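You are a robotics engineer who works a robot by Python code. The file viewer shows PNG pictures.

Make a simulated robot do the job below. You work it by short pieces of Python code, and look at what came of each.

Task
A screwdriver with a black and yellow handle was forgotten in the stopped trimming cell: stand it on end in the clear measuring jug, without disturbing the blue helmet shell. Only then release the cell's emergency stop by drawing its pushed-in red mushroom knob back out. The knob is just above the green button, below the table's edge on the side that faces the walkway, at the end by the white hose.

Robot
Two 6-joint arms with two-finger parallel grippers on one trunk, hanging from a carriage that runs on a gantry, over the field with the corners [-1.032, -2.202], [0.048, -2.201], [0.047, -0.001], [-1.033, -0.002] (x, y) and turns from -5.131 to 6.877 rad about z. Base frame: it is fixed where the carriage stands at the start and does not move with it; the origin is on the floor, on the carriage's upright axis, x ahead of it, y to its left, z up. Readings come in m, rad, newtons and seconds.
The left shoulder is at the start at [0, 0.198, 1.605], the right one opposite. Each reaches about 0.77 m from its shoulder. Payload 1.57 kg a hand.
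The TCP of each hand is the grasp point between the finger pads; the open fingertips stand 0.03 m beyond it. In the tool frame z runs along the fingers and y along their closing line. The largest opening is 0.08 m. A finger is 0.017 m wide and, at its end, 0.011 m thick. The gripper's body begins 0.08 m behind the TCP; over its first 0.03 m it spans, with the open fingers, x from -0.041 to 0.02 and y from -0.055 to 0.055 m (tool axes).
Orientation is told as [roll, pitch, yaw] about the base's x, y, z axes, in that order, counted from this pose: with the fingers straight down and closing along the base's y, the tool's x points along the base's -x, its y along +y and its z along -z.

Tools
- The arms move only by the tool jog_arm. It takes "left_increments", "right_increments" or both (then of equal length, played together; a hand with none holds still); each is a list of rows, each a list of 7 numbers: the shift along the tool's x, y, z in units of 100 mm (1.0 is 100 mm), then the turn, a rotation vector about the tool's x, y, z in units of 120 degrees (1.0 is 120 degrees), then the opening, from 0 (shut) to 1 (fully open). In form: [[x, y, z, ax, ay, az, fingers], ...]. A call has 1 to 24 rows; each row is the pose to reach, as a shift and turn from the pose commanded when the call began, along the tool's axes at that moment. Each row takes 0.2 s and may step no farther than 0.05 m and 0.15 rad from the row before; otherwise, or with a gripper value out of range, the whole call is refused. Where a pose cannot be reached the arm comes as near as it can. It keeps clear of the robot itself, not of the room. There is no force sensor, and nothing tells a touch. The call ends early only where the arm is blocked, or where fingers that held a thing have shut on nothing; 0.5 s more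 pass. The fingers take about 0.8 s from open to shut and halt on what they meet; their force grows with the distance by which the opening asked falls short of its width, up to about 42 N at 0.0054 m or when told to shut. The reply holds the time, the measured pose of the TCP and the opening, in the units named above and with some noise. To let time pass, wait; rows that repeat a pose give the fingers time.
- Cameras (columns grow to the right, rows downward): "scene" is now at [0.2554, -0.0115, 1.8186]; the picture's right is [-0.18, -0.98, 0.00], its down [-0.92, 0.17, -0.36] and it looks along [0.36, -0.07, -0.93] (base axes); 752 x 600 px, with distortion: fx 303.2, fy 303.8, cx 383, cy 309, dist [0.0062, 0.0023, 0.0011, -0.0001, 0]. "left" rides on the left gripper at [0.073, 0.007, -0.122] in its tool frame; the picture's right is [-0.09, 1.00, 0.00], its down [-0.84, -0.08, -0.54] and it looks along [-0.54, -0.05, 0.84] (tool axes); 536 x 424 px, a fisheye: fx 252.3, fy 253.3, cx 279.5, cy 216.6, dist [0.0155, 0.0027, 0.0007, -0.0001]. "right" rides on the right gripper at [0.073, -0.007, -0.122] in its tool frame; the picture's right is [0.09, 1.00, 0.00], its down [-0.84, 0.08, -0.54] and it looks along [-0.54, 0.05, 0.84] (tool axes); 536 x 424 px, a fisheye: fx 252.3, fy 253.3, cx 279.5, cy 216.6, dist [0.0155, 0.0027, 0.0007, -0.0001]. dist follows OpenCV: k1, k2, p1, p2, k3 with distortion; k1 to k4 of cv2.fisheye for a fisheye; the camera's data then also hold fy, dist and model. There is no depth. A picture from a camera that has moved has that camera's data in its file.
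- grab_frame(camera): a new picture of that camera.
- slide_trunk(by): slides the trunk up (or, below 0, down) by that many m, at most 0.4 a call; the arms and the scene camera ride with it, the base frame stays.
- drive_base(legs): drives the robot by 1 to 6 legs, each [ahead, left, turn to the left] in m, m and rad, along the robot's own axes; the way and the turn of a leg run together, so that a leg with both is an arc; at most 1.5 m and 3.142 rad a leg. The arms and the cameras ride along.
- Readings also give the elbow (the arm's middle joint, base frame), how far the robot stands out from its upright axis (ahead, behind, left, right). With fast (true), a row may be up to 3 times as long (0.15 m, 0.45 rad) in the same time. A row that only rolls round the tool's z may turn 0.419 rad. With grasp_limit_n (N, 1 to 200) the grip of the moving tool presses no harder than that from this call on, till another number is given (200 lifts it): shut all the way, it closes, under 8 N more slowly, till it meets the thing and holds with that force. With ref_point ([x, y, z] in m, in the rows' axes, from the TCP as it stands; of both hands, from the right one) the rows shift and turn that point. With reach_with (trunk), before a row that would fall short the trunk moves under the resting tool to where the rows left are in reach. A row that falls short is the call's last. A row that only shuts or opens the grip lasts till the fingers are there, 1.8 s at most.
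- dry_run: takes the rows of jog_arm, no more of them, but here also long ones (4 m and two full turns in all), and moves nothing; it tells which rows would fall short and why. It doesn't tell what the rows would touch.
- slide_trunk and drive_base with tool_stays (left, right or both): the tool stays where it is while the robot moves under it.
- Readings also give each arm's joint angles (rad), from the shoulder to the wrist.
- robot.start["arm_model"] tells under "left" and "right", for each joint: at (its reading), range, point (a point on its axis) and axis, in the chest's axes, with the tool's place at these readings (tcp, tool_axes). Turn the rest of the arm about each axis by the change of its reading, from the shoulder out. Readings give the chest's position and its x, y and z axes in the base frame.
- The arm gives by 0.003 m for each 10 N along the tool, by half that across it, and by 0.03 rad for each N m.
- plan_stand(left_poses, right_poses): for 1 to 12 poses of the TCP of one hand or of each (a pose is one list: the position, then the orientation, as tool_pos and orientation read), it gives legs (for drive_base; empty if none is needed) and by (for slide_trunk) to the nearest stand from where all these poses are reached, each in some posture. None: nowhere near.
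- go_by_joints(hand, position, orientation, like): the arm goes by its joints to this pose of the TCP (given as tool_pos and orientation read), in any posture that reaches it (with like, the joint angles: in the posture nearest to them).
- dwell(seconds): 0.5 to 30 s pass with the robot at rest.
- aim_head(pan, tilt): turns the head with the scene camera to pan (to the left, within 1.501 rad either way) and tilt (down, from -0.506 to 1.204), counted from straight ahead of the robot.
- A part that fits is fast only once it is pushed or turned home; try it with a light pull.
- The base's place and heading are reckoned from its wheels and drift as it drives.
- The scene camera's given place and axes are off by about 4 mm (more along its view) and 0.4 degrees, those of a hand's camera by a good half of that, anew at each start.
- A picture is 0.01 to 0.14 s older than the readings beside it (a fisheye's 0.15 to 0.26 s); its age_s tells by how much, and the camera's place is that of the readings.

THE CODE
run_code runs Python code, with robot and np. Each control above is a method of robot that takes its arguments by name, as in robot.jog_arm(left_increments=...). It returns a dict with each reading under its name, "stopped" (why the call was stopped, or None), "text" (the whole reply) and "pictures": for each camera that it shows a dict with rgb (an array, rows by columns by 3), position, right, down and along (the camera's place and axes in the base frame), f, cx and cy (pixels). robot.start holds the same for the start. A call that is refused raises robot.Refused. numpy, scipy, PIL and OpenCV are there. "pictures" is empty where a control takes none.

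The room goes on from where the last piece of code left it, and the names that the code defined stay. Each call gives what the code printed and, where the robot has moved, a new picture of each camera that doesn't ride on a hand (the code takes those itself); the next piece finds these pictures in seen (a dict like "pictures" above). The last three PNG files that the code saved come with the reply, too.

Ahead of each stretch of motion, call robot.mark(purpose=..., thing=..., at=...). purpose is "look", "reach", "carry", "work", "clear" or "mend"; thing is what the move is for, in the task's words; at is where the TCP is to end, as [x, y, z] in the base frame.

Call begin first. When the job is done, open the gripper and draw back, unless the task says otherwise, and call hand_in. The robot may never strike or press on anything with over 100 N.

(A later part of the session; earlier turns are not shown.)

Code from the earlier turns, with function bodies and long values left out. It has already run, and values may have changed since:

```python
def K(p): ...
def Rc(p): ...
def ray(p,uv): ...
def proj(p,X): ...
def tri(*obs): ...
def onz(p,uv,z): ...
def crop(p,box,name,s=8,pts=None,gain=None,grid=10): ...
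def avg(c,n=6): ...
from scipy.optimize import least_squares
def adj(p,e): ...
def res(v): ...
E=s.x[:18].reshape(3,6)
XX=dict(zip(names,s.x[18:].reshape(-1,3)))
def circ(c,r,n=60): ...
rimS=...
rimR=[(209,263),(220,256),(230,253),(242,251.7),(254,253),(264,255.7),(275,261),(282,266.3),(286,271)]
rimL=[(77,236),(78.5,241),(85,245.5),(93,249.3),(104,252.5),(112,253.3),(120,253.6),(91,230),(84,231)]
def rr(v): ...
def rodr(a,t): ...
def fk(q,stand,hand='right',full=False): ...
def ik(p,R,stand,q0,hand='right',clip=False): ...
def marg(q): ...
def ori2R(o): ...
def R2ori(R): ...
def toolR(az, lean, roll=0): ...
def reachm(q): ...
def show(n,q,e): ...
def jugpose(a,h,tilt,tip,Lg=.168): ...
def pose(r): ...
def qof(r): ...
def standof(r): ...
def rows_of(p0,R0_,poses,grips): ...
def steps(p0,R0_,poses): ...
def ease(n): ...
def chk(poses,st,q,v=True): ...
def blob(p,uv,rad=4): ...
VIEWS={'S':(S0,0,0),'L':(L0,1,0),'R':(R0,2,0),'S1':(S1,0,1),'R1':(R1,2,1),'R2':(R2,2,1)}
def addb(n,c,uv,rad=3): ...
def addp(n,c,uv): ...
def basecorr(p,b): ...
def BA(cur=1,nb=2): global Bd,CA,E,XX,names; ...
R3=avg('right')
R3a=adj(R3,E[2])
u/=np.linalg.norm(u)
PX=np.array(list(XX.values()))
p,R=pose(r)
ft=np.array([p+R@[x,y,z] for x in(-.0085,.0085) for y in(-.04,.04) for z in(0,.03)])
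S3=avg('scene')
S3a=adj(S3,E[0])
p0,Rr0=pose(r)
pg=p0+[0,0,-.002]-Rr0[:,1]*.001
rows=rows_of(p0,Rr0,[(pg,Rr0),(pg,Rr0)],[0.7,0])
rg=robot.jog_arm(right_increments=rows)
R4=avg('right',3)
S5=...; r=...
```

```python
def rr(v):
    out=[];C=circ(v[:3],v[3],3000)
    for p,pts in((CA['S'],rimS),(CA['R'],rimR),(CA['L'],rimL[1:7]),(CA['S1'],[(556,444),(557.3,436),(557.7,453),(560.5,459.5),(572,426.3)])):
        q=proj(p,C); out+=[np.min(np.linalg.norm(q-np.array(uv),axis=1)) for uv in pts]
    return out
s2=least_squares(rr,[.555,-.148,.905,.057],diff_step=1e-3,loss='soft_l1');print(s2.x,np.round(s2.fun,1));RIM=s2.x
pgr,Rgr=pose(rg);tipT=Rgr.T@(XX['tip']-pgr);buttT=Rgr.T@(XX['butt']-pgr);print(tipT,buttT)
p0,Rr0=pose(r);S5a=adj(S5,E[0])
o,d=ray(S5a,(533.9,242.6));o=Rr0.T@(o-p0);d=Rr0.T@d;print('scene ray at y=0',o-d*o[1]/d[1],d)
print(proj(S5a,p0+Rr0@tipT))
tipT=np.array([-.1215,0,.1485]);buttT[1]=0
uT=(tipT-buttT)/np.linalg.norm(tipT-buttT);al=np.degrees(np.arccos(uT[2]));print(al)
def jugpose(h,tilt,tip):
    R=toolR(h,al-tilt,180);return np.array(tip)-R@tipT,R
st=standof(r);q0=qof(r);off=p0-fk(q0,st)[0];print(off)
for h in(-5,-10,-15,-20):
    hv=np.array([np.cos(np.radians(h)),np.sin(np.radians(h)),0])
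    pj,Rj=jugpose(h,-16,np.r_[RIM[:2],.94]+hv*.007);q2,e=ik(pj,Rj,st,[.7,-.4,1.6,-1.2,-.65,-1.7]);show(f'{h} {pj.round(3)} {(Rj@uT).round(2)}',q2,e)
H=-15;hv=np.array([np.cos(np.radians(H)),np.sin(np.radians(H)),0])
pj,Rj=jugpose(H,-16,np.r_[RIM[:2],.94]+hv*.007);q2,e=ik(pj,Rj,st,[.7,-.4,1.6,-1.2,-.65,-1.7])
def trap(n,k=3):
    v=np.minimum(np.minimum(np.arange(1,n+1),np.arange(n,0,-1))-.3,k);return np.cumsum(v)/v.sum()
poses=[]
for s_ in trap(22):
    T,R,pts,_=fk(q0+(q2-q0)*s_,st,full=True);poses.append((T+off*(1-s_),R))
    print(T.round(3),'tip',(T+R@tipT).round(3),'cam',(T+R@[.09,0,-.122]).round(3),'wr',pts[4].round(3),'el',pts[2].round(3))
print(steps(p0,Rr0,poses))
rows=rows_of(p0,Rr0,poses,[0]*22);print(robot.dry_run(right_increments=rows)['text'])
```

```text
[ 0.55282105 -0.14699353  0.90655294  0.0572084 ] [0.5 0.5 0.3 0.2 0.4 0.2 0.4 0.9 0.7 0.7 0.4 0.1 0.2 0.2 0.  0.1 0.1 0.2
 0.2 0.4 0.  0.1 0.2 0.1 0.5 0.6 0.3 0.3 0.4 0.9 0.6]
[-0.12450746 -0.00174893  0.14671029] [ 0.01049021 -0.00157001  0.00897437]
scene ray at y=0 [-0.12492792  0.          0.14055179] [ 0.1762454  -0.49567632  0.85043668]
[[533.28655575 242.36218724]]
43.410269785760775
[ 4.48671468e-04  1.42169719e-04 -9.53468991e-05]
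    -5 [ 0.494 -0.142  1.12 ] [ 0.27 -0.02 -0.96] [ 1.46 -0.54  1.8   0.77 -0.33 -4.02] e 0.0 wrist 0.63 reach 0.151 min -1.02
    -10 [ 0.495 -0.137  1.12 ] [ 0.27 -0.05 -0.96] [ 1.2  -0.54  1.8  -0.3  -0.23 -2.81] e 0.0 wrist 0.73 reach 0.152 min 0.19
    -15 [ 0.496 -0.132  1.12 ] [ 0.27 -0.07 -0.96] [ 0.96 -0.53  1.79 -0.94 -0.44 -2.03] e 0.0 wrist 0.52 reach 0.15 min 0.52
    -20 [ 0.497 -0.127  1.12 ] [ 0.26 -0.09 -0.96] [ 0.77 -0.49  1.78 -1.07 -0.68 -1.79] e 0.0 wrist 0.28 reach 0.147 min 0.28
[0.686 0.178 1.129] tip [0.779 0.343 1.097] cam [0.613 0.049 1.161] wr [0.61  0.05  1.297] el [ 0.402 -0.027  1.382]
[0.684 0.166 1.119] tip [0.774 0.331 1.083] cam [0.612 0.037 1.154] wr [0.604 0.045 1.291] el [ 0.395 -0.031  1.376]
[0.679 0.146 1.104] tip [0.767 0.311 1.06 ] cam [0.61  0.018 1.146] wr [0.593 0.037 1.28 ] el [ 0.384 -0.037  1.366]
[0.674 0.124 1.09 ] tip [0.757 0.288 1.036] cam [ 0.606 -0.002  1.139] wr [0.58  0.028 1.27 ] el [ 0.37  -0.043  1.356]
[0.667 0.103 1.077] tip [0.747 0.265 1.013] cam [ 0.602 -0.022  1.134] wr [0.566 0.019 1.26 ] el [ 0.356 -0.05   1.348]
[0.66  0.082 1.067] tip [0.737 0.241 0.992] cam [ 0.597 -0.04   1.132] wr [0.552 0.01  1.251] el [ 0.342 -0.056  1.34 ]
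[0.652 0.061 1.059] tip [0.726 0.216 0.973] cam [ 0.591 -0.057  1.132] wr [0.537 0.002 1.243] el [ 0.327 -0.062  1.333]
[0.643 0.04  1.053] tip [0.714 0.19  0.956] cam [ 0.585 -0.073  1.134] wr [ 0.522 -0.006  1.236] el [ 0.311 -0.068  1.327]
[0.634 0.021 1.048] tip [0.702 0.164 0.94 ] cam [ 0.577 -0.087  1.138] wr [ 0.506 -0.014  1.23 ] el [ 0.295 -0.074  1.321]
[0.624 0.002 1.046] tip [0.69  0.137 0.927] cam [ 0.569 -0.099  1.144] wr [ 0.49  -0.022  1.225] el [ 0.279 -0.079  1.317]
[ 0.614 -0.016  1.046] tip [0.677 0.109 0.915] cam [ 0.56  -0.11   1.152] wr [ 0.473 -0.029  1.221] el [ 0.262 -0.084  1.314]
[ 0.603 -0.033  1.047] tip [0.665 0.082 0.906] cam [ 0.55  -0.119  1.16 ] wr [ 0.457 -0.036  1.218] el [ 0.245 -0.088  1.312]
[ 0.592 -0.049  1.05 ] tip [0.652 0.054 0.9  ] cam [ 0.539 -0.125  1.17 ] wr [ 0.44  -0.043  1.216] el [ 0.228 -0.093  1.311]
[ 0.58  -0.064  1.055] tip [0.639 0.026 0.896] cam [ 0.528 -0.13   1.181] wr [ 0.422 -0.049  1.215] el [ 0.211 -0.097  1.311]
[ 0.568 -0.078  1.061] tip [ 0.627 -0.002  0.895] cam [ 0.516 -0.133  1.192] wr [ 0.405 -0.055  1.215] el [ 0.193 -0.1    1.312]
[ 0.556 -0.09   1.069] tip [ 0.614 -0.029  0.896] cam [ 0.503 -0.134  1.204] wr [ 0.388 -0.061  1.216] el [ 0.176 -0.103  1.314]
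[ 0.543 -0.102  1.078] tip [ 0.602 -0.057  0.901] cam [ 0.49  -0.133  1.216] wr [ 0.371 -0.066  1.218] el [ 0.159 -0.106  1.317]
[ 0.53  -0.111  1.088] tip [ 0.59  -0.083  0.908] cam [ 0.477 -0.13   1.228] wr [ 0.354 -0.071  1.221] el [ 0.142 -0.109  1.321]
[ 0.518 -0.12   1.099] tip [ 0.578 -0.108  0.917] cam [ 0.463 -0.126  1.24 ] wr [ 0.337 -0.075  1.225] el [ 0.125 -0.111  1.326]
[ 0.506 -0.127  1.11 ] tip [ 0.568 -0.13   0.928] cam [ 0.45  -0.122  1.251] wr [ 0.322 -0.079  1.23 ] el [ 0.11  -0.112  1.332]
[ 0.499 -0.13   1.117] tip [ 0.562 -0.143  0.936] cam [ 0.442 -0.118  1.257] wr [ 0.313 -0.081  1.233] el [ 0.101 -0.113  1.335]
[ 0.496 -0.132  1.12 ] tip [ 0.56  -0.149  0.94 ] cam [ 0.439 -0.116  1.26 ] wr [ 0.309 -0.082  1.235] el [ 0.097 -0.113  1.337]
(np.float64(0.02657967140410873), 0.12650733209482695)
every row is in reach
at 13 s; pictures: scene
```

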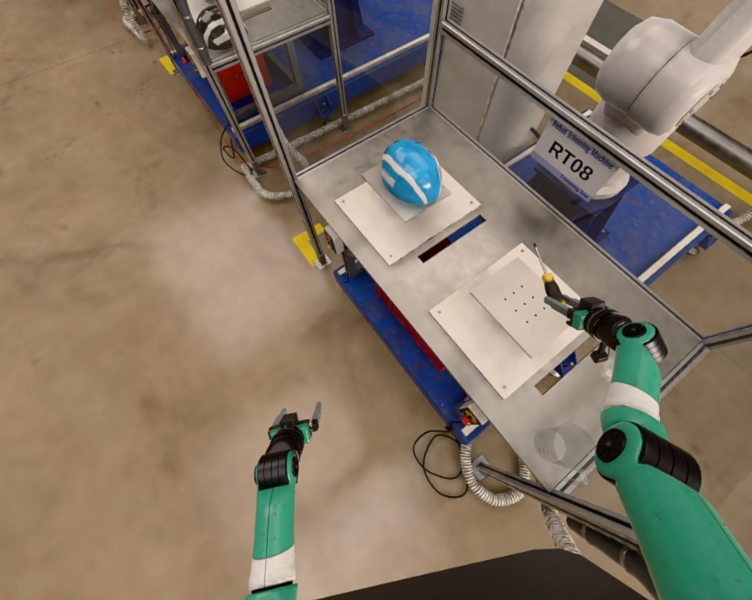

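```python
tipT=np.array([-.123,0,.1475]);uT=(tipT-buttT)/np.linalg.norm(tipT-buttT);al=np.degrees(np.arccos(uT[2]))
JC=np.array([.554,-.1475])
pj,Rj=jugpose(H,-16,np.r_[JC,.945]+hv*.007);q2,e=ik(pj,Rj,st,q2)
ss=np.linspace(0,1,21)[1:-1]
def qpath(c,s_): return q0+(q2-q0)*s_+c[:6]*np.sin(np.pi*s_)+c[6:12]*np.sin(2*np.pi*s_)+c[12:]*np.sin(3*np.pi*s_)
def cost(c):
    o=list(c[:6]*.3)+list(c[6:12]*1)+list(c[12:]*2)
    for s_ in ss:
        q=qpath(c,s_);T,R=fk(q,st)
        o+=[100*max(0,.945+.03*(1-s_)-(T+R@tipT)[2]),30*max(0,.09-marg(q).min()),200*max(0,.014-reachm(q)),100*max(0,-.155-(T+R@[.09,0,-.122])[1])]
        o+=list(2*(T-(p0+(pj-p0)*s_)))
    return o
c=least_squares(cost,np.zeros(18)).x
poses=[]
for s_ in trap(22):
    q=qpath(c,s_);T,R,pts,_=fk(q,st,full=True);poses.append((T+off*(1-s_),R))
    print(T.round(3),'tip',(T+R@tipT).round(3),'cam',(T+R@[.09,0,-.122]).round(3),'wr',pts[4].round(3),q.round(2))
print(steps(p0,Rr0,poses))
rows=rows_of(p0,Rr0,poses,[0]*22);print(robot.dry_run(right_increments=rows)['text'])
```

```text
[0.686 0.18  1.131] tip [0.779 0.345 1.103] cam [0.613 0.05  1.162] wr [0.609 0.051 1.298] [ 0.75  0.58  0.78  0.6  -0.84 -1.  ]
[0.683 0.172 1.127] tip [0.774 0.339 1.099] cam [0.612 0.042 1.158] wr [0.599 0.047 1.294] [ 0.75  0.53  0.86  0.56 -0.83 -1.03]
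[0.678 0.159 1.123] tip [0.765 0.328 1.094] cam [0.609 0.029 1.155] wr [0.583 0.041 1.289] [ 0.75  0.45  0.97  0.5  -0.81 -1.08]
[0.671 0.144 1.121] tip [0.754 0.314 1.088] cam [0.603 0.013 1.155] wr [0.563 0.033 1.284] [ 0.75  0.36  1.1   0.43 -0.79 -1.13]
[0.662 0.129 1.12 ] tip [0.742 0.299 1.083] cam [ 0.596 -0.002  1.158] wr [0.542 0.026 1.281] [ 0.75  0.27  1.22  0.36 -0.77 -1.19]
[0.652 0.112 1.121] tip [0.73  0.282 1.077] cam [ 0.586 -0.018  1.163] wr [0.521 0.018 1.278] [ 0.75  0.19  1.32  0.28 -0.75 -1.24]
[0.641 0.095 1.122] tip [0.717 0.263 1.069] cam [ 0.576 -0.033  1.17 ] wr [0.5   0.009 1.275] [ 0.75  0.11  1.42  0.21 -0.73 -1.3 ]
[0.629 0.078 1.123] tip [0.704 0.243 1.06 ] cam [ 0.565 -0.048  1.178] wr [0.48  0.002 1.273] [ 0.76  0.04  1.5   0.14 -0.71 -1.35]
[0.617 0.06  1.124] tip [0.691 0.221 1.05 ] cam [ 0.553 -0.062  1.187] wr [ 0.461 -0.006  1.271] [ 0.76 -0.03  1.57  0.06 -0.68 -1.4 ]
[0.606 0.043 1.125] tip [0.679 0.198 1.039] cam [ 0.542 -0.074  1.197] wr [ 0.442 -0.014  1.269] [ 0.76 -0.1   1.63 -0.02 -0.66 -1.46]
[0.594 0.026 1.126] tip [0.667 0.173 1.027] cam [ 0.53  -0.085  1.207] wr [ 0.425 -0.021  1.267] [ 0.76 -0.15  1.68 -0.1  -0.64 -1.51]
[0.583 0.009 1.127] tip [0.656 0.147 1.015] cam [ 0.519 -0.094  1.217] wr [ 0.41  -0.028  1.265] [ 0.77 -0.21  1.72 -0.18 -0.61 -1.57]
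[ 0.573 -0.008  1.128] tip [0.646 0.119 1.003] cam [ 0.509 -0.102  1.227] wr [ 0.395 -0.034  1.263] [ 0.78 -0.26  1.75 -0.26 -0.59 -1.62]
[ 0.564 -0.024  1.128] tip [0.636 0.089 0.992] cam [ 0.499 -0.108  1.237] wr [ 0.382 -0.041  1.26 ] [ 0.79 -0.3   1.78 -0.35 -0.56 -1.67]
[ 0.554 -0.041  1.129] tip [0.627 0.057 0.981] cam [ 0.489 -0.113  1.245] wr [ 0.37  -0.048  1.257] [ 0.81 -0.35  1.79 -0.43 -0.54 -1.73]
[ 0.545 -0.058  1.129] tip [0.618 0.023 0.971] cam [ 0.48  -0.117  1.253] wr [ 0.358 -0.054  1.254] [ 0.83 -0.38  1.81 -0.52 -0.52 -1.78]
[ 0.536 -0.075  1.129] tip [ 0.608 -0.013  0.962] cam [ 0.471 -0.119  1.259] wr [ 0.347 -0.061  1.251] [ 0.85 -0.42  1.81 -0.6  -0.5  -1.84]
[ 0.526 -0.091  1.128] tip [ 0.597 -0.05   0.955] cam [ 0.462 -0.12   1.263] wr [ 0.337 -0.067  1.248] [ 0.88 -0.45  1.82 -0.69 -0.48 -1.89]
[ 0.516 -0.107  1.127] tip [ 0.585 -0.087  0.949] cam [ 0.453 -0.12   1.265] wr [ 0.327 -0.073  1.244] [ 0.91 -0.48  1.81 -0.78 -0.47 -1.95]
[ 0.506 -0.121  1.126] tip [ 0.573 -0.121  0.946] cam [ 0.446 -0.119  1.265] wr [ 0.317 -0.078  1.241] [ 0.94 -0.51  1.81 -0.86 -0.45 -2.  ]
[ 0.5   -0.129  1.126] tip [ 0.564 -0.141  0.945] cam [ 0.441 -0.117  1.265] wr [ 0.311 -0.081  1.239] [ 0.96 -0.52  1.81 -0.92 -0.44 -2.03]
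[ 0.497 -0.132  1.125] tip [ 0.561 -0.149  0.945] cam [ 0.439 -0.117  1.264] wr [ 0.309 -0.082  1.238] [ 0.96 -0.53  1.81 -0.94 -0.44 -2.04]
(np.float64(0.021055790133415242), 0.13640049229566323)
every row is in reach
at 13 s; pictures: scene
```

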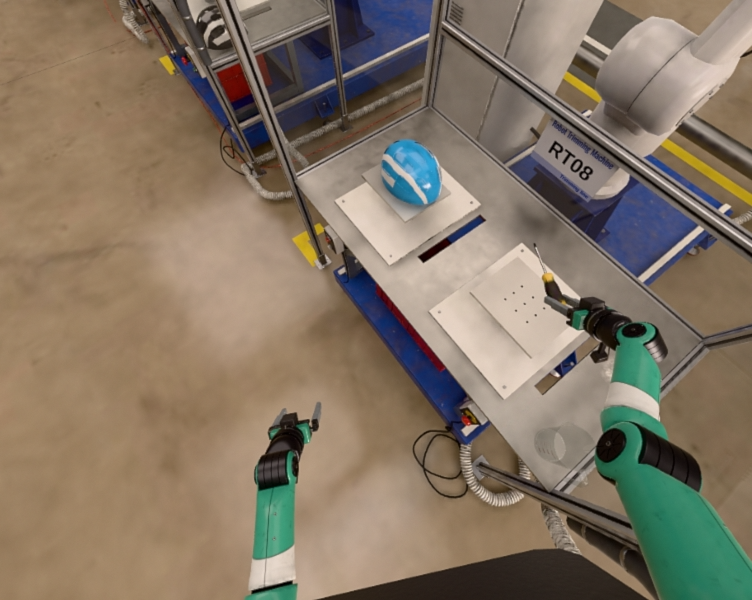

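```python
robot.mark(purpose='carry',thing='screwdriver',at=[0.497,-0.132,0.944])
r=robot.jog_arm(right_increments=rows);print(r['text'])
R6=avg('right');S6=avg('scene');r6=r
R6a=adj(R6,E[2]);S6a=adj(S6,E[0]);p,R=pose(r)
print('tip',p+R@tipT)
C=np.r_[circ(RIM[:3],RIM[3]),circ([*RIM[:2],.759],.048),[p+R@tipT,p+R@buttT],np.array(list(XX.values()))]
crop(R6,(0,0,536,424),'a.png',2,grid=50,pts=proj(R6a,C))
crop(R6,(210,130,350,290),'b.png',7,pts=proj(R6a,C))
crop(S6,(500,380,720,600),'c.png',5,pts=proj(S6a,C))
```

```text
time: 17.8
left_tool_pos: [0.0034, 0.3712, 1.0103]
left_orientation: [-0.001, -0.502, 1.107]
left_gripper_width: 0.0796
left_joint angles: [0.007, -0.115, 0.0, 1.381, 0.005, -0.766, -0.009]
left_elbow: [-0.1373, 0.0815, 1.3128]
right_tool_pos: [0.4981, -0.1314, 1.1243]
right_orientation: [-0.001, 1.047, 2.877]
right_gripper_width: 0.0325
right_joint angles: [0.958, -0.525, 0.0, 1.801, -0.951, -0.44, -2.023]
right_elbow: [0.0966, -0.1147, 1.3398]
right joints allow a turn about the tool's z of: [5.061, -0.873]
trunk travel left (down, up): [-0.615, 0.021]
robot x, y, heading: [0.0373, -0.0038, 1.107]
stands out: [0.343, 0.137, 0.263, 0.5]
chest position: [0.0401, -0.006, 1.6158]
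chest axes: [[0.4455, 0.8953, 0.0], [-0.8953, 0.4455, 0.0], [0.0, 0.0, 1.0]]
head pan, tilt: [-0.183, 1.201]
tip [ 0.56203772 -0.1485708   0.94401583]
at 18 s; pictures: scene, a.png, b.png, c.png
```

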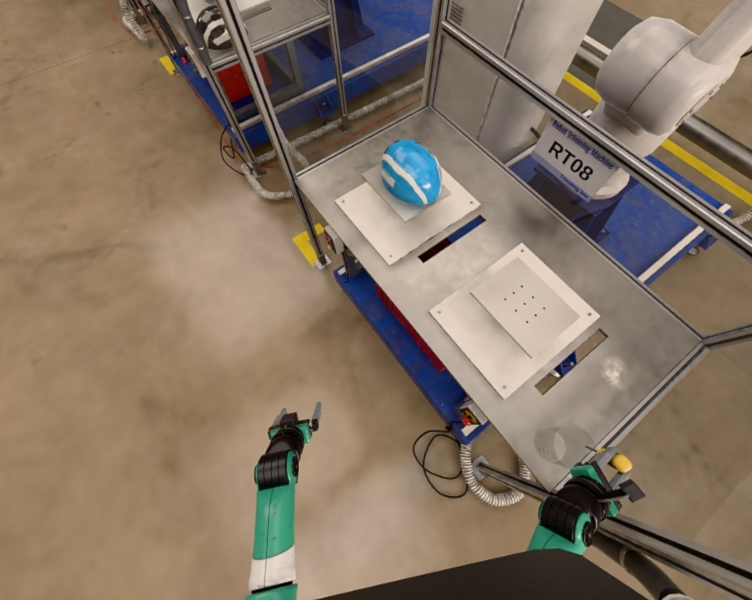

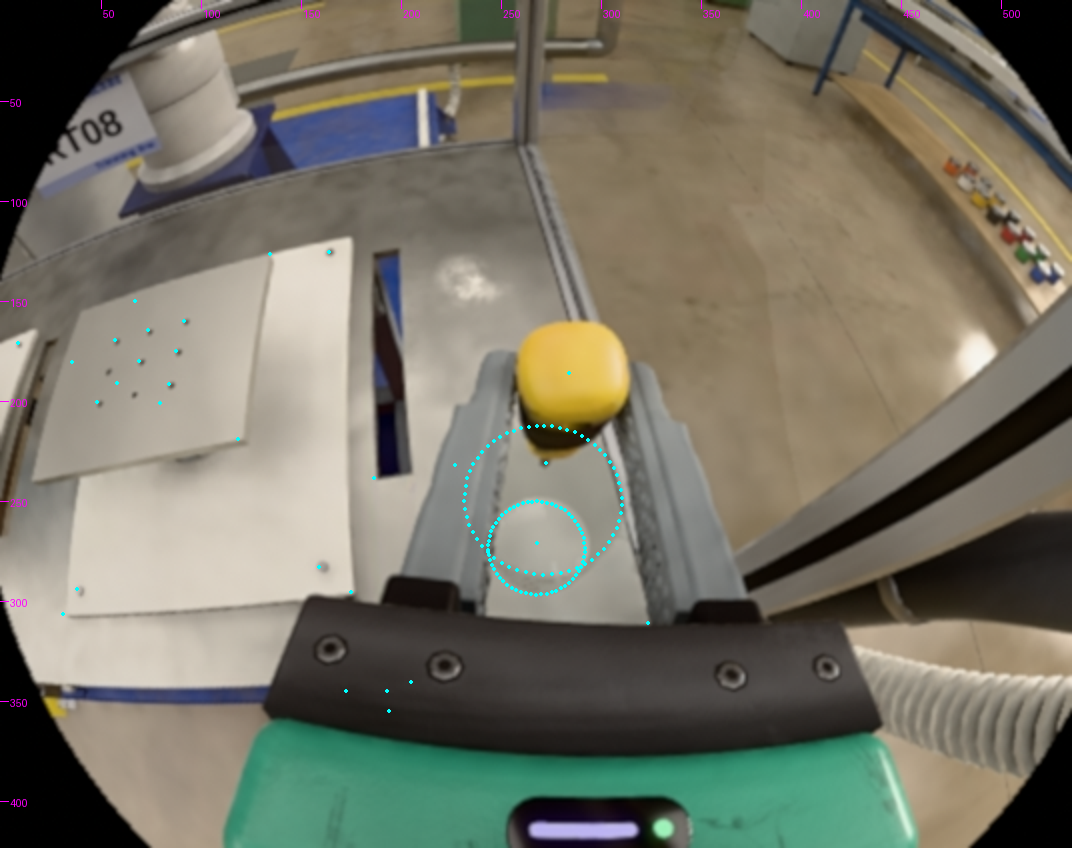

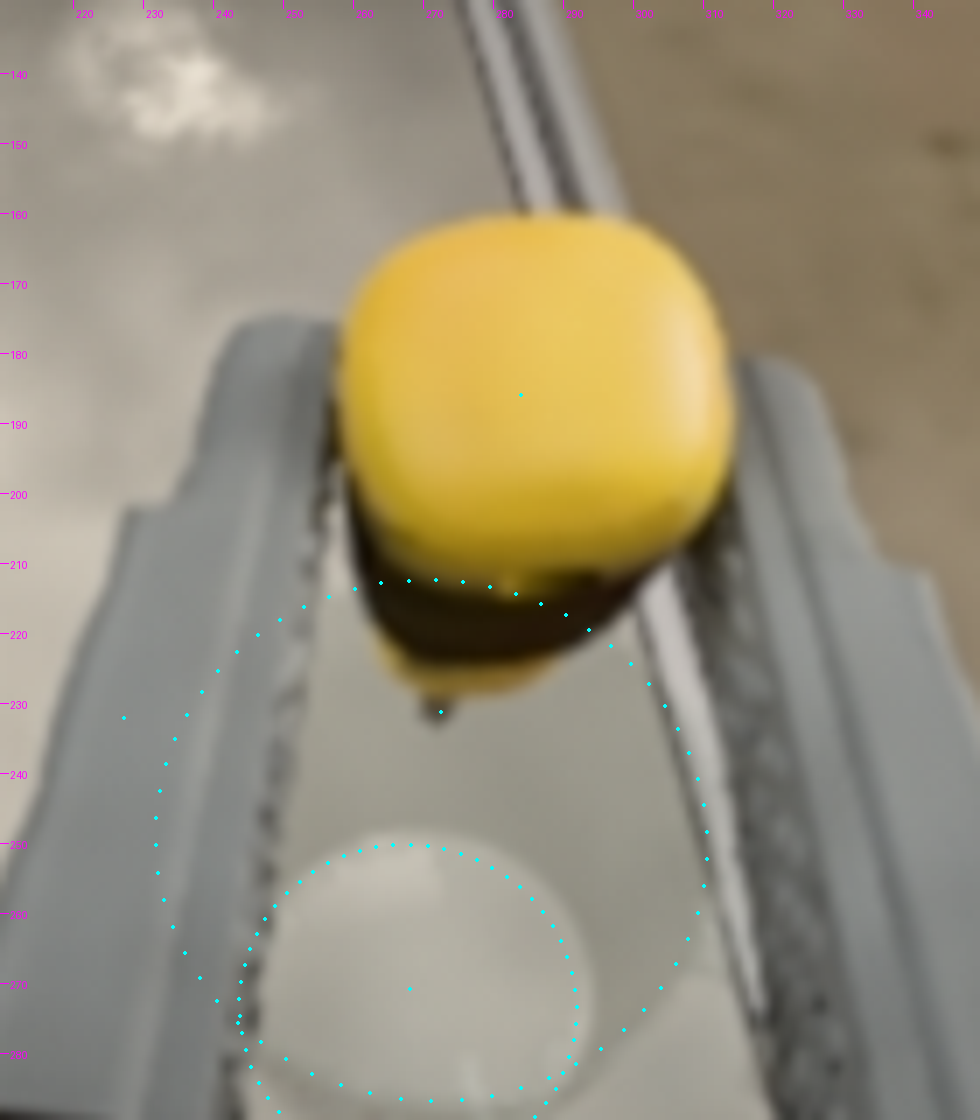

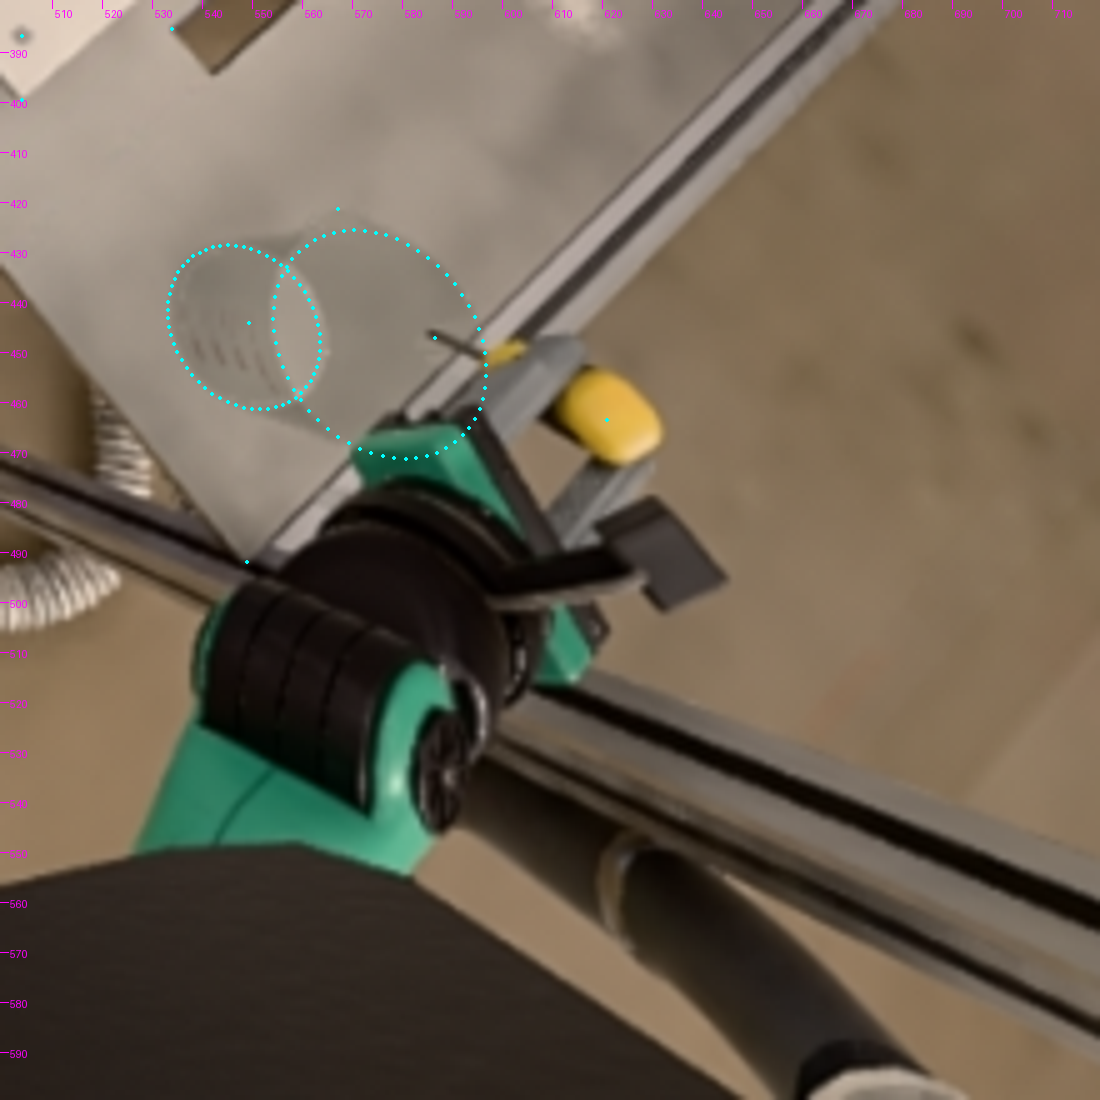

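```python
VIEWS['R6']=(R6,2,1);VIEWS['S6']=(S6,0,1)
for n in['b_nr','b_nl','b_fl','b_fr','b_2nr','b_2fr','p_h','p_h2','p_h3','p_h4','p_h9']: addb(n,'S6',tuple(proj(S6a,XX[n])[0]),3)
for n in['b_nr','b_fr','p_h','p_h2','p_h3','p_h4','p_h5','p_h6','p_h9']: addb(n,'R6',tuple(proj(R6a,XX[n])[0]),4)
addb('b_nl','R6',(39.5,295.5),3)
BA()
print(tri((CA['S6'],(584.9,445.8)),(CA['R6'],(272,231.3))))
crop(R6,(225,200,335,315),'a.png',9,gain=(30,97),pts=proj(CA['R6'],np.r_[circ(RIM[:3],RIM[3],30),circ([*RIM[:2],XX['t_c'][2]],.048,30)]))
crop(S6,(520,410,610,480),'b.png',11,gain=(20,90),pts=proj(CA['S6'],np.r_[circ(RIM[:3],RIM[3],30),circ([*RIM[:2],XX['t_c'][2]],.048,30)]))
```

```text
25.062889736762095
[[-0.001   0.0019 -0.0053 -0.0041 -0.001  -0.0005]
 [ 0.0016  0.0003  0.0043 -0.0012  0.0011  0.0027]
 [-0.0032 -0.0017 -0.0024 -0.0001 -0.0024 -0.0004]]
[[ 0.002   0.0019 -0.0002]
 [-0.     -0.      0.    ]]
tip [0.7848 0.3463 0.9023] {'S': 0.3, 'L': 0.2, 'R': 0.3, 'S1': 0.1, 'R1': 0.5, 'R2': 0.1, 'R3': 0.2}
neck [0.7294 0.2499 0.9094] {'S': 0.3, 'L': 0.3, 'S1': 0.3, 'R1': 0.2}
butt [0.6891 0.1789 0.914 ] {'S': 0.1, 'L': 0.3, 'S1': 0.1, 'R1': 0.3}
p_nr [0.648  0.098  0.8966] {'S': 0.5, 'L': 0.3}
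p_fr [0.8751 0.0938 0.8967] {'S': 0.3, 'L': 0.4, 'R2': 0.2}
p_h [0.7233 0.2877 0.8966] {'S': 0.2, 'L': 0.4, 'R': 0.0, 'S1': 0.1, 'R1': 0.3, 'R2': 0.2, 'S3': 0.1, 'S6': 0.1, 'R6': 0.1}
b_nr [0.5628 0.0687 0.7753] {'S': 0.2, 'L': 0.3, 'S1': 0.1, 'R1': 0.2, 'S3': 0.1, 'S6': 0.1, 'R6': 0.1}
b_nl [0.5635 0.407  0.7752] {'S': 0.1, 'L': 0.2, 'R': 0.2, 'S1': 0.1, 'R2': 0.8, 'R3': 0.3, 'S3': 0.1, 'S6': 0.1, 'R6': 0.5}
b_2nr [0.5643 0.7068 0.7752] {'S': 0.0, 'L': 0.2, 'S1': 0.1, 'R2': 0.0, 'R3': 0.0, 'S3': 0.1, 'S6': 0.1}
b_2fr [1.004  0.707  0.7752] {'S': 0.1, 'L': 0.2, 'R': 0.0, 'S1': 0.1, 'R2': 0.1, 'S3': 0.1, 'S6': 0.1}
c_nl [0.5357 0.4368 0.7711] {'S': 0.4, 'L': 0.1, 'R': 0.3}
c_nr [0.5344 0.0385 0.771 ] {'S': 0.4, 'L': 0.4, 'R1': 0.2}
t_s1 [0.6566 0.6476 0.758 ] {'S': 0.2, 'L': 0.3, 'R': 0.3}
t_s2 [0.6554 0.0077 0.758 ] {'S': 0.1, 'R': 0.1}
t_c [ 0.4547 -0.2401  0.758 ] {'L': 0.2, 'R': 0.1}
knob [0.4135 0.0486 0.6479] {'S': 0.1, 'L': 0.4, 'R': 0.3, 'R1': 0.1, 'S1': 0.5}
ring [0.4372 0.0482 0.6474] {'L': 0.5, 'R': 0.2, 'R1': 0.5}
box_tr [0.4435 0.0106 0.6792] {'L': 0.1, 'R': 0.1}
box_tl [0.4419 0.0854 0.6839] {'L': 0.3, 'R': 0.3}
jugb [ 0.5581 -0.1505  0.7563] {'S': 0.1, 'R': 0.1}
spout [ 0.5883 -0.0892  0.9067] {'S': 0.4, 'L': 0.2, 'R': 0.3}
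p_h2 [0.8032 0.2873 0.8966] {'S': 0.2, 'S1': 0.1, 'R2': 0.3, 'R1': 0.2, 'R3': 0.2, 'S3': 0.1, 'S6': 0.1, 'R6': 0.0}
p_h3 [0.8031 0.2377 0.8966] {'S': 0.1, 'S1': 0.1, 'R2': 0.2, 'R1': 0.1, 'S3': 0.1, 'S6': 0.1, 'R6': 0.1}
p_h4 [0.8028 0.1879 0.8966] {'S': 0.0, 'S1': 0.1, 'R2': 0.1, 'R1': 0.1, 'R3': 0.1, 'S3': 0.2, 'S6': 0.1, 'R6': 0.0}
p_h5 [0.7631 0.2379 0.8964] {'S': 0.1, 'S1': 0.1, 'R2': 0.1, 'R3': 0.1, 'R6': 0.1}
p_h6 [0.763  0.188  0.8966] {'S': 0.1, 'S1': 0.1, 'R2': 0.1, 'R6': 0.0}
b_fl [1.0028 0.4071 0.7751] {'S': 0.1, 'S1': 0.1, 'R2': 0.2, 'S3': 0.2, 'S6': 0.1}
b_fr [1.0024 0.0677 0.7753] {'S': 0.0, 'S1': 0.1, 'R2': 0.1, 'S3': 0.1, 'S6': 0.2, 'R6': 0.3}
p_h9 [0.7229 0.1882 0.8965] {'R3': 0.1, 'R2': 0.0, 'S6': 0.1, 'R6': 0.2}
(array([ 0.5622, -0.146 ,  0.9438]), [0.0007, 0.0007])
at 18 s; pictures: a.png, b.png
```

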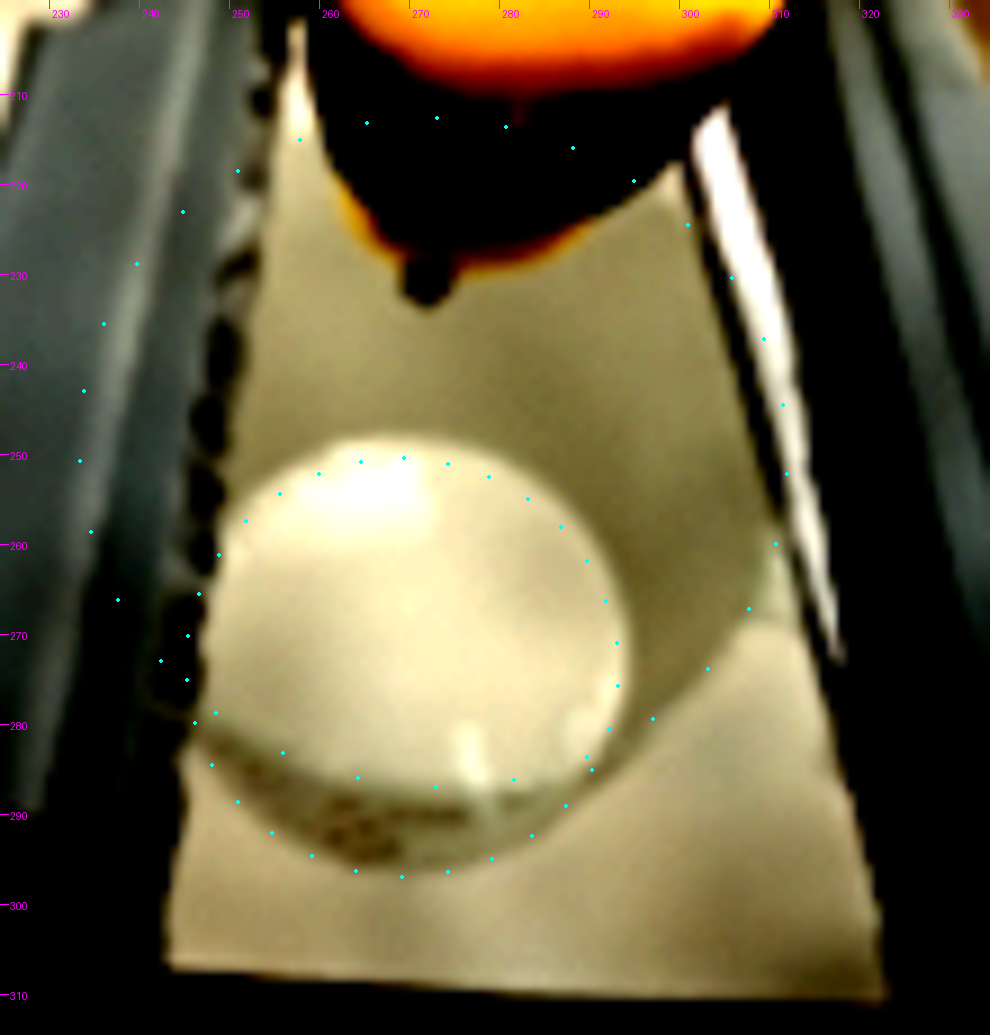

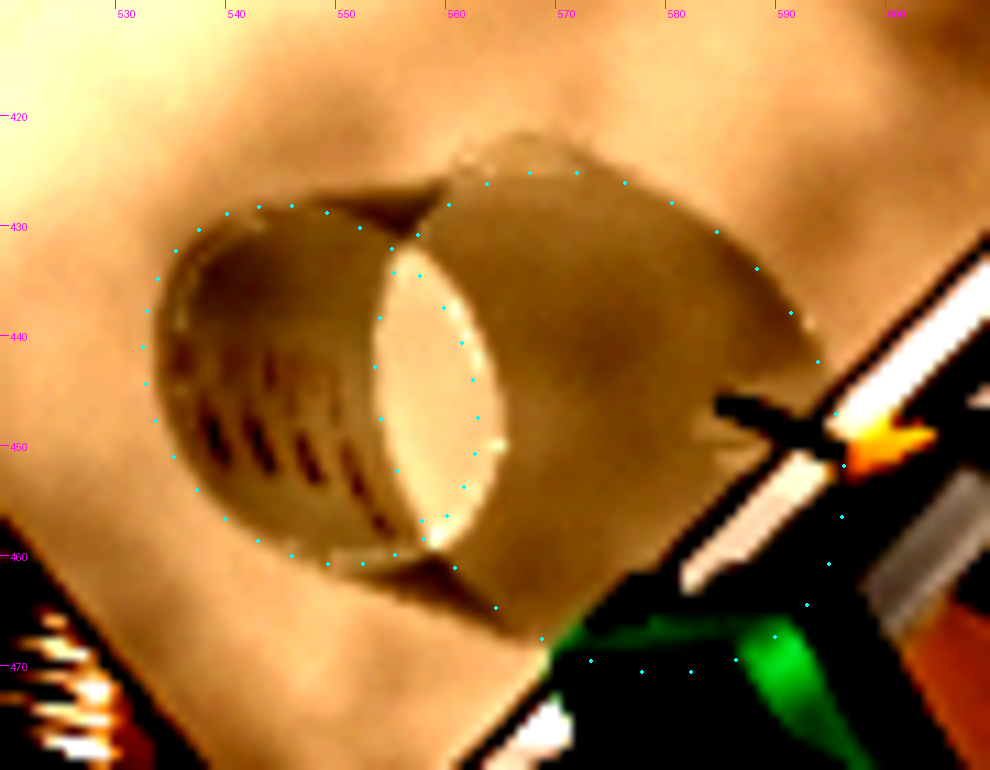

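```python
inner={'R6':[(255,252.8),(261,249),(268,247.6),(275,248.5),(283,252),(289,258),(293,265),(294.3,272),(293,280)],
'S6':[(558,432.6),(561,436.5),(563.7,441.5),(565.3,447),(565,452),(562.5,456.5)],
'R':[(228.5,228),(233,236),(241,242.5),(252,245.5),(260,245),(275,237.5),(281,229)],
'S':[(395,324),(399,319.7),(406,318),(412,319.3),(417,323.5),(419.5,330)],'L':[(124,193.6),(132,193.6),(111,190.3)]}
outer={'R6':[(251,288.5),(259,294.3),(269,296.7),(279,295),(287,289.3)],'S6':[(533.5,441),(534.3,435),(537.5,430.5),(535.5,451),(543,458.7)],
'R':[(228,213),(235,204),(244,199.5),(255,198),(266,200),(276,206),(282,215)],'S':[(395,337.5),(400,342),(406,343.6)],'L':[(103,170),(112,167.7),(122,169.5)]}
rim={'R6':[(249,280),(256,284),(264,286.6),(273,287.7),(281,287.2),(297,279.7),(303,274),(308,266.5),(299,222)],
'S6':[(553.7,443),(554,438),(555.7,452),(561,461),(564.5,464.8),(577,426.3),(581,428),(585,430.2),(589,434),(592,438)],'S':rimS,'R':rimR,'L':rimL[1:7]}
def oz(p,uv,z):
    o,d=ray(p,uv); return o+d*(z-o[2])/d[2]
def rj(v):
    o=[]
    for D,(z,rad) in zip((rim,inner,outer),v[2:].reshape(3,2)):
        for c_,pts in D.items():
            for uv in pts: o.append((np.linalg.norm(oz(CA[c_],uv,z)[:2]-v[:2])-rad)/(.001 if c_[0]=='R' else .002))
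    return o
sj=least_squares(rj,[.554,-.148,.906,.057,.763,.047,.758,.048],loss='soft_l1',x_scale=1e-3);print(sj.x.round(4),sj.cost)
J=sj.x
tip=p+R@tipT;ax=-(R@uT)
for zt in(.762,.765,.768):
    t2=tip.copy();t2[2]=zt;a_=t2+ax*(J[2]-zt)/ax[2];print(zt,'tip off',(t2[:2]-J[:2]).round(4),'axis at rim',np.linalg.norm(a_[:2]-J[:2]).round(4),'s',(J[2]-zt)/ax[2])
```

```text
[ 0.5543 -0.1486  0.9054  0.0581  0.7641  0.0489  0.7646  0.0503] 34.255936930177235
0.762 tip off [0.0077 0.    ] axis at rim 0.0339 s 0.14926691217598578
0.765 tip off [0.0077 0.    ] axis at rim 0.033 s 0.14614524363738118
0.768 tip off [0.0077 0.    ] axis at rim 0.0322 s 0.1430235750987766
at 18 s; pictures: none, as the robot has not moved
```

```python
r=robot.slide_trunk(by=-0.180);print(r['text'])
R7=avg('right');S7=avg('scene');r7=r
R7a=adj(R7,E[2]);S7a=adj(S7,E[0]);p,R=pose(r)
print('tip',p+R@tipT)
C=np.r_[circ([*J[:2],J[2]],J[3],30),circ([*J[:2],J[4]],J[5],30),[p+R@tipT,p+R@buttT]]
crop(R7,(190,120,380,320),'b.png',5,pts=proj(R7a,C))
crop(S7,(540,390,660,510),'c.png',8,pts=proj(S7a,C))
```

```text
time: 20.5
left_tool_pos: [0.003, 0.3709, 0.8309]
left_orientation: [-0.001, -0.502, 1.107]
left_gripper_width: 0.0796
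left_joint angles: [0.009, -0.113, 0.0, 1.382, 0.005, -0.766, -0.012]
left_elbow: [-0.1392, 0.0796, 1.131]
right_tool_pos: [0.4971, -0.1327, 0.9463]
right_orientation: [-0.001, 1.05, 2.877]
right_gripper_width: 0.0325
right_joint angles: [0.958, -0.531, 0.0, 1.81, -0.951, -0.442, -2.023]
right_elbow: [0.0957, -0.1129, 1.1583]
trunk travel left (down, up): [-0.435, 0.201]
robot x, y, heading: [0.0373, -0.0038, 1.107]
stands out: [0.343, 0.138, 0.263, 0.5]
chest position: [0.0404, -0.0066, 1.4356]
chest axes: [[0.4455, 0.8953, 0.0], [-0.8953, 0.4455, 0.0], [0.0, 0.0, 1.0]]
head pan, tilt: [-0.183, 1.201]
tip [ 0.56155946 -0.15001217  0.76621525]
at 21 s; pictures: scene, b.png, c.png
```

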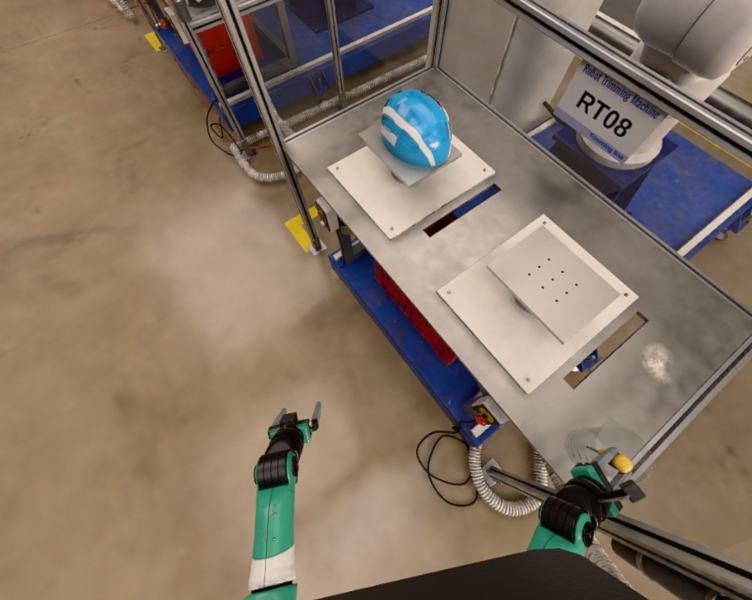

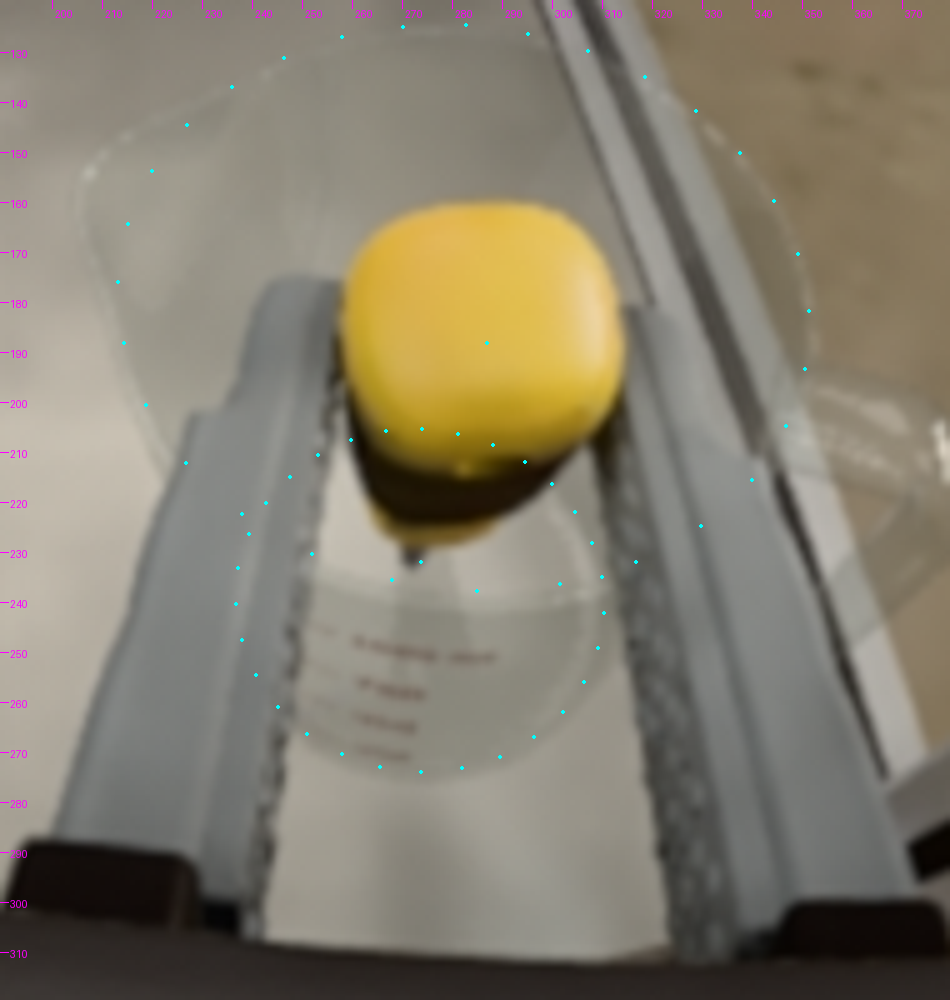

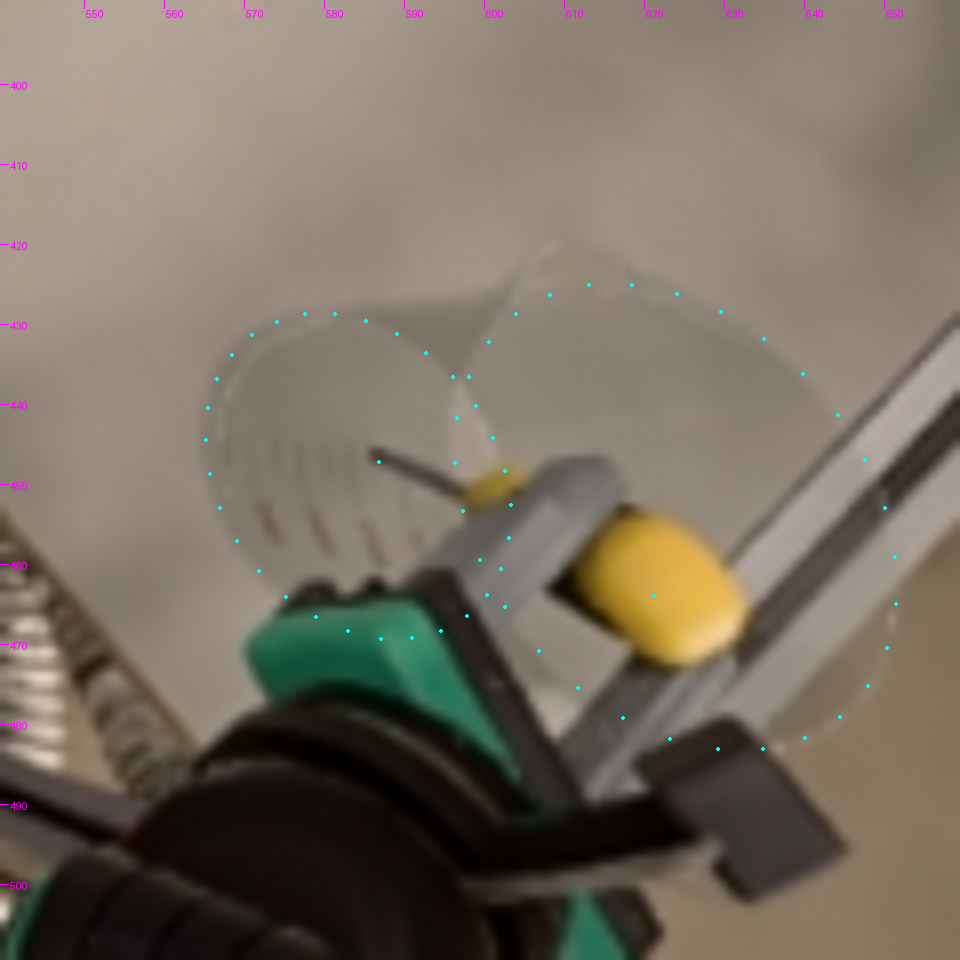

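```python
KN=XX['knob'].copy()
def knobR(beta,phi): return rodr([1,0,0],np.radians(phi))@toolR(0,90-beta,180)
st=standof(r);p0,Rr0=pose(r);q0=qof(r);off=p0-fk(q0,st)[0];print(off)
for beta in(40,45,50):
    for phi in(0,10,20):
        for z in(1.32,1.30):
            Rk=knobR(beta,phi);q,e=ik(KN-Rk[:,2]*.018,Rk,[st[0],st[1],z,st[3]],[-.1,-.15,1.03,-.81,-.84,-1.38]);show(f'{beta} {phi} {z} {Rk[:,2].round(2)}',q,e)
print('green',tri((CA['L'],(198.5,65.5)),(CA['R'],(353.5,137.5)),(CA['R1'],(187.5,33))))
```

```text
[-0.00029755 -0.00031066  0.00049736]
    40 0 1.32 [ 0.77  0.   -0.64] [-0.4   0.03  0.56 -1.17 -0.98 -0.73] e 0.0 wrist -0.02 reach 0.006 min -0.02
    40 0 1.3 [ 0.77  0.   -0.64] [-0.4  -0.1   0.87 -1.07 -1.06 -0.93] e 0.0 wrist -0.1 reach 0.026 min -0.1
    40 10 1.32 [ 0.77  0.11 -0.63] [-0.39 -0.06  0.65 -1.29 -0.9  -0.54] e 0.0 wrist 0.06 reach 0.011 min 0.06
    40 10 1.3 [ 0.77  0.11 -0.63] [-0.39 -0.17  0.93 -1.18 -0.96 -0.73] e 0.0 wrist 0.0 reach 0.03 min 0.0
    40 20 1.32 [ 0.77  0.22 -0.6 ] [-0.37 -0.1   0.62 -1.5  -0.84 -0.23] e 0.0 wrist 0.12 reach 0.009 min 0.12
    40 20 1.3 [ 0.77  0.22 -0.6 ] [-0.37 -0.22  0.91 -1.36 -0.86 -0.45] e 0.0 wrist 0.1 reach 0.029 min 0.1
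    45 0 1.32 [ 0.71  0.   -0.71] [-0.31 -0.07  0.81 -1.05 -0.93 -0.98] e 0.0 wrist 0.03 reach 0.021 min 0.03
    45 0 1.3 [ 0.71  0.   -0.71] [-0.31 -0.15  1.03 -0.97 -1.   -1.12] e 0.0 wrist -0.05 reach 0.04 min -0.05
    45 10 1.32 [ 0.71  0.12 -0.7 ] [-0.27 -0.15  0.88 -1.19 -0.81 -0.78] e 0.0 wrist 0.15 reach 0.026 min 0.15
    45 10 1.3 [ 0.71  0.12 -0.7 ] [-0.27 -0.23  1.08 -1.09 -0.86 -0.94] e 0.0 wrist 0.1 reach 0.045 min 0.1
    45 20 1.32 [ 0.71  0.24 -0.66] [-0.2  -0.2   0.85 -1.45 -0.68 -0.46] e 0.0 wrist 0.28 reach 0.024 min 0.28
    45 20 1.3 [ 0.71  0.24 -0.66] [-0.2  -0.29  1.07 -1.3  -0.7  -0.66] e 0.0 wrist 0.26 reach 0.044 min 0.26
    50 0 1.32 [ 0.64  0.   -0.77] [-0.2  -0.12  0.97 -0.93 -0.89 -1.2 ] e 0.0 wrist 0.07 reach 0.034 min 0.07
    50 0 1.3 [ 0.64  0.   -0.77] [-0.2  -0.19  1.15 -0.86 -0.96 -1.31] e 0.0 wrist 0.0 reach 0.053 min 0.0
    50 10 1.32 [ 0.64  0.13 -0.75] [-0.13 -0.21  1.02 -1.06 -0.71 -1.04] e 0.0 wrist 0.25 reach 0.039 min 0.25
    50 10 1.3 [ 0.64  0.13 -0.75] [-0.13 -0.27  1.2  -0.95 -0.77 -1.17] e 0.0 wrist 0.19 reach 0.059 min 0.19
    50 20 1.32 [ 0.64  0.26 -0.72] [-0.02 -0.26  1.   -1.34 -0.5  -0.73] e 0.0 wrist 0.46 reach 0.037 min 0.46
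    50 20 1.3 [ 0.64  0.26 -0.72] [-0.02 -0.33  1.18 -1.16 -0.54 -0.95] e 0.0 wrist 0.42 reach 0.057 min 0.42
green (array([0.433 , 0.0483, 0.5768]), [0.0017, 0.0024, 0.0023])
at 21 s; pictures: none, as the robot has not moved
```

```python
robot.mark(purpose='clear',thing='screwdriver',at=[0.42,-0.08,0.95])
r=robot.jog_arm(right_increments=[[0,0,0,0,0,0,0.8]]);print(r['text'])
R8=avg('right');S8=avg('scene')
crop(R8,(190,120,380,320),'b.png',5,pts=proj(adj(R8,E[2]),C))
crop(S8,(540,390,660,510),'c.png',8,pts=proj(adj(S8,E[0]),C))
```

```text
time: 21.3
left_tool_pos: [0.0031, 0.371, 0.8305]
left_orientation: [-0.001, -0.502, 1.107]
left_gripper_width: 0.0796
left_joint angles: [0.009, -0.113, 0.0, 1.381, 0.005, -0.766, -0.012]
left_elbow: [-0.1391, 0.0834, 1.1329]
right_tool_pos: [0.4977, -0.1314, 0.9438]
right_orientation: [-0.001, 1.05, 2.877]
right_gripper_width: 0.0643
right_joint angles: [0.958, -0.527, 0.0, 1.801, -0.963, -0.436, -2.011]
right_elbow: [0.0957, -0.1129, 1.1583]
right joints allow a turn about the tool's z of: [5.061, -0.873]
trunk travel left (down, up): [-0.435, 0.201]
robot x, y, heading: [0.0373, -0.0038, 1.107]
stands out: [0.343, 0.137, 0.263, 0.504]
chest position: [0.0404, -0.0066, 1.4355]
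chest axes: [[0.4455, 0.8953, 0.0], [-0.8953, 0.4455, 0.0], [0.0, 0.0, 1.0]]
head pan, tilt: [-0.183, 1.201]
at 21 s; pictures: scene, b.png, c.png
```

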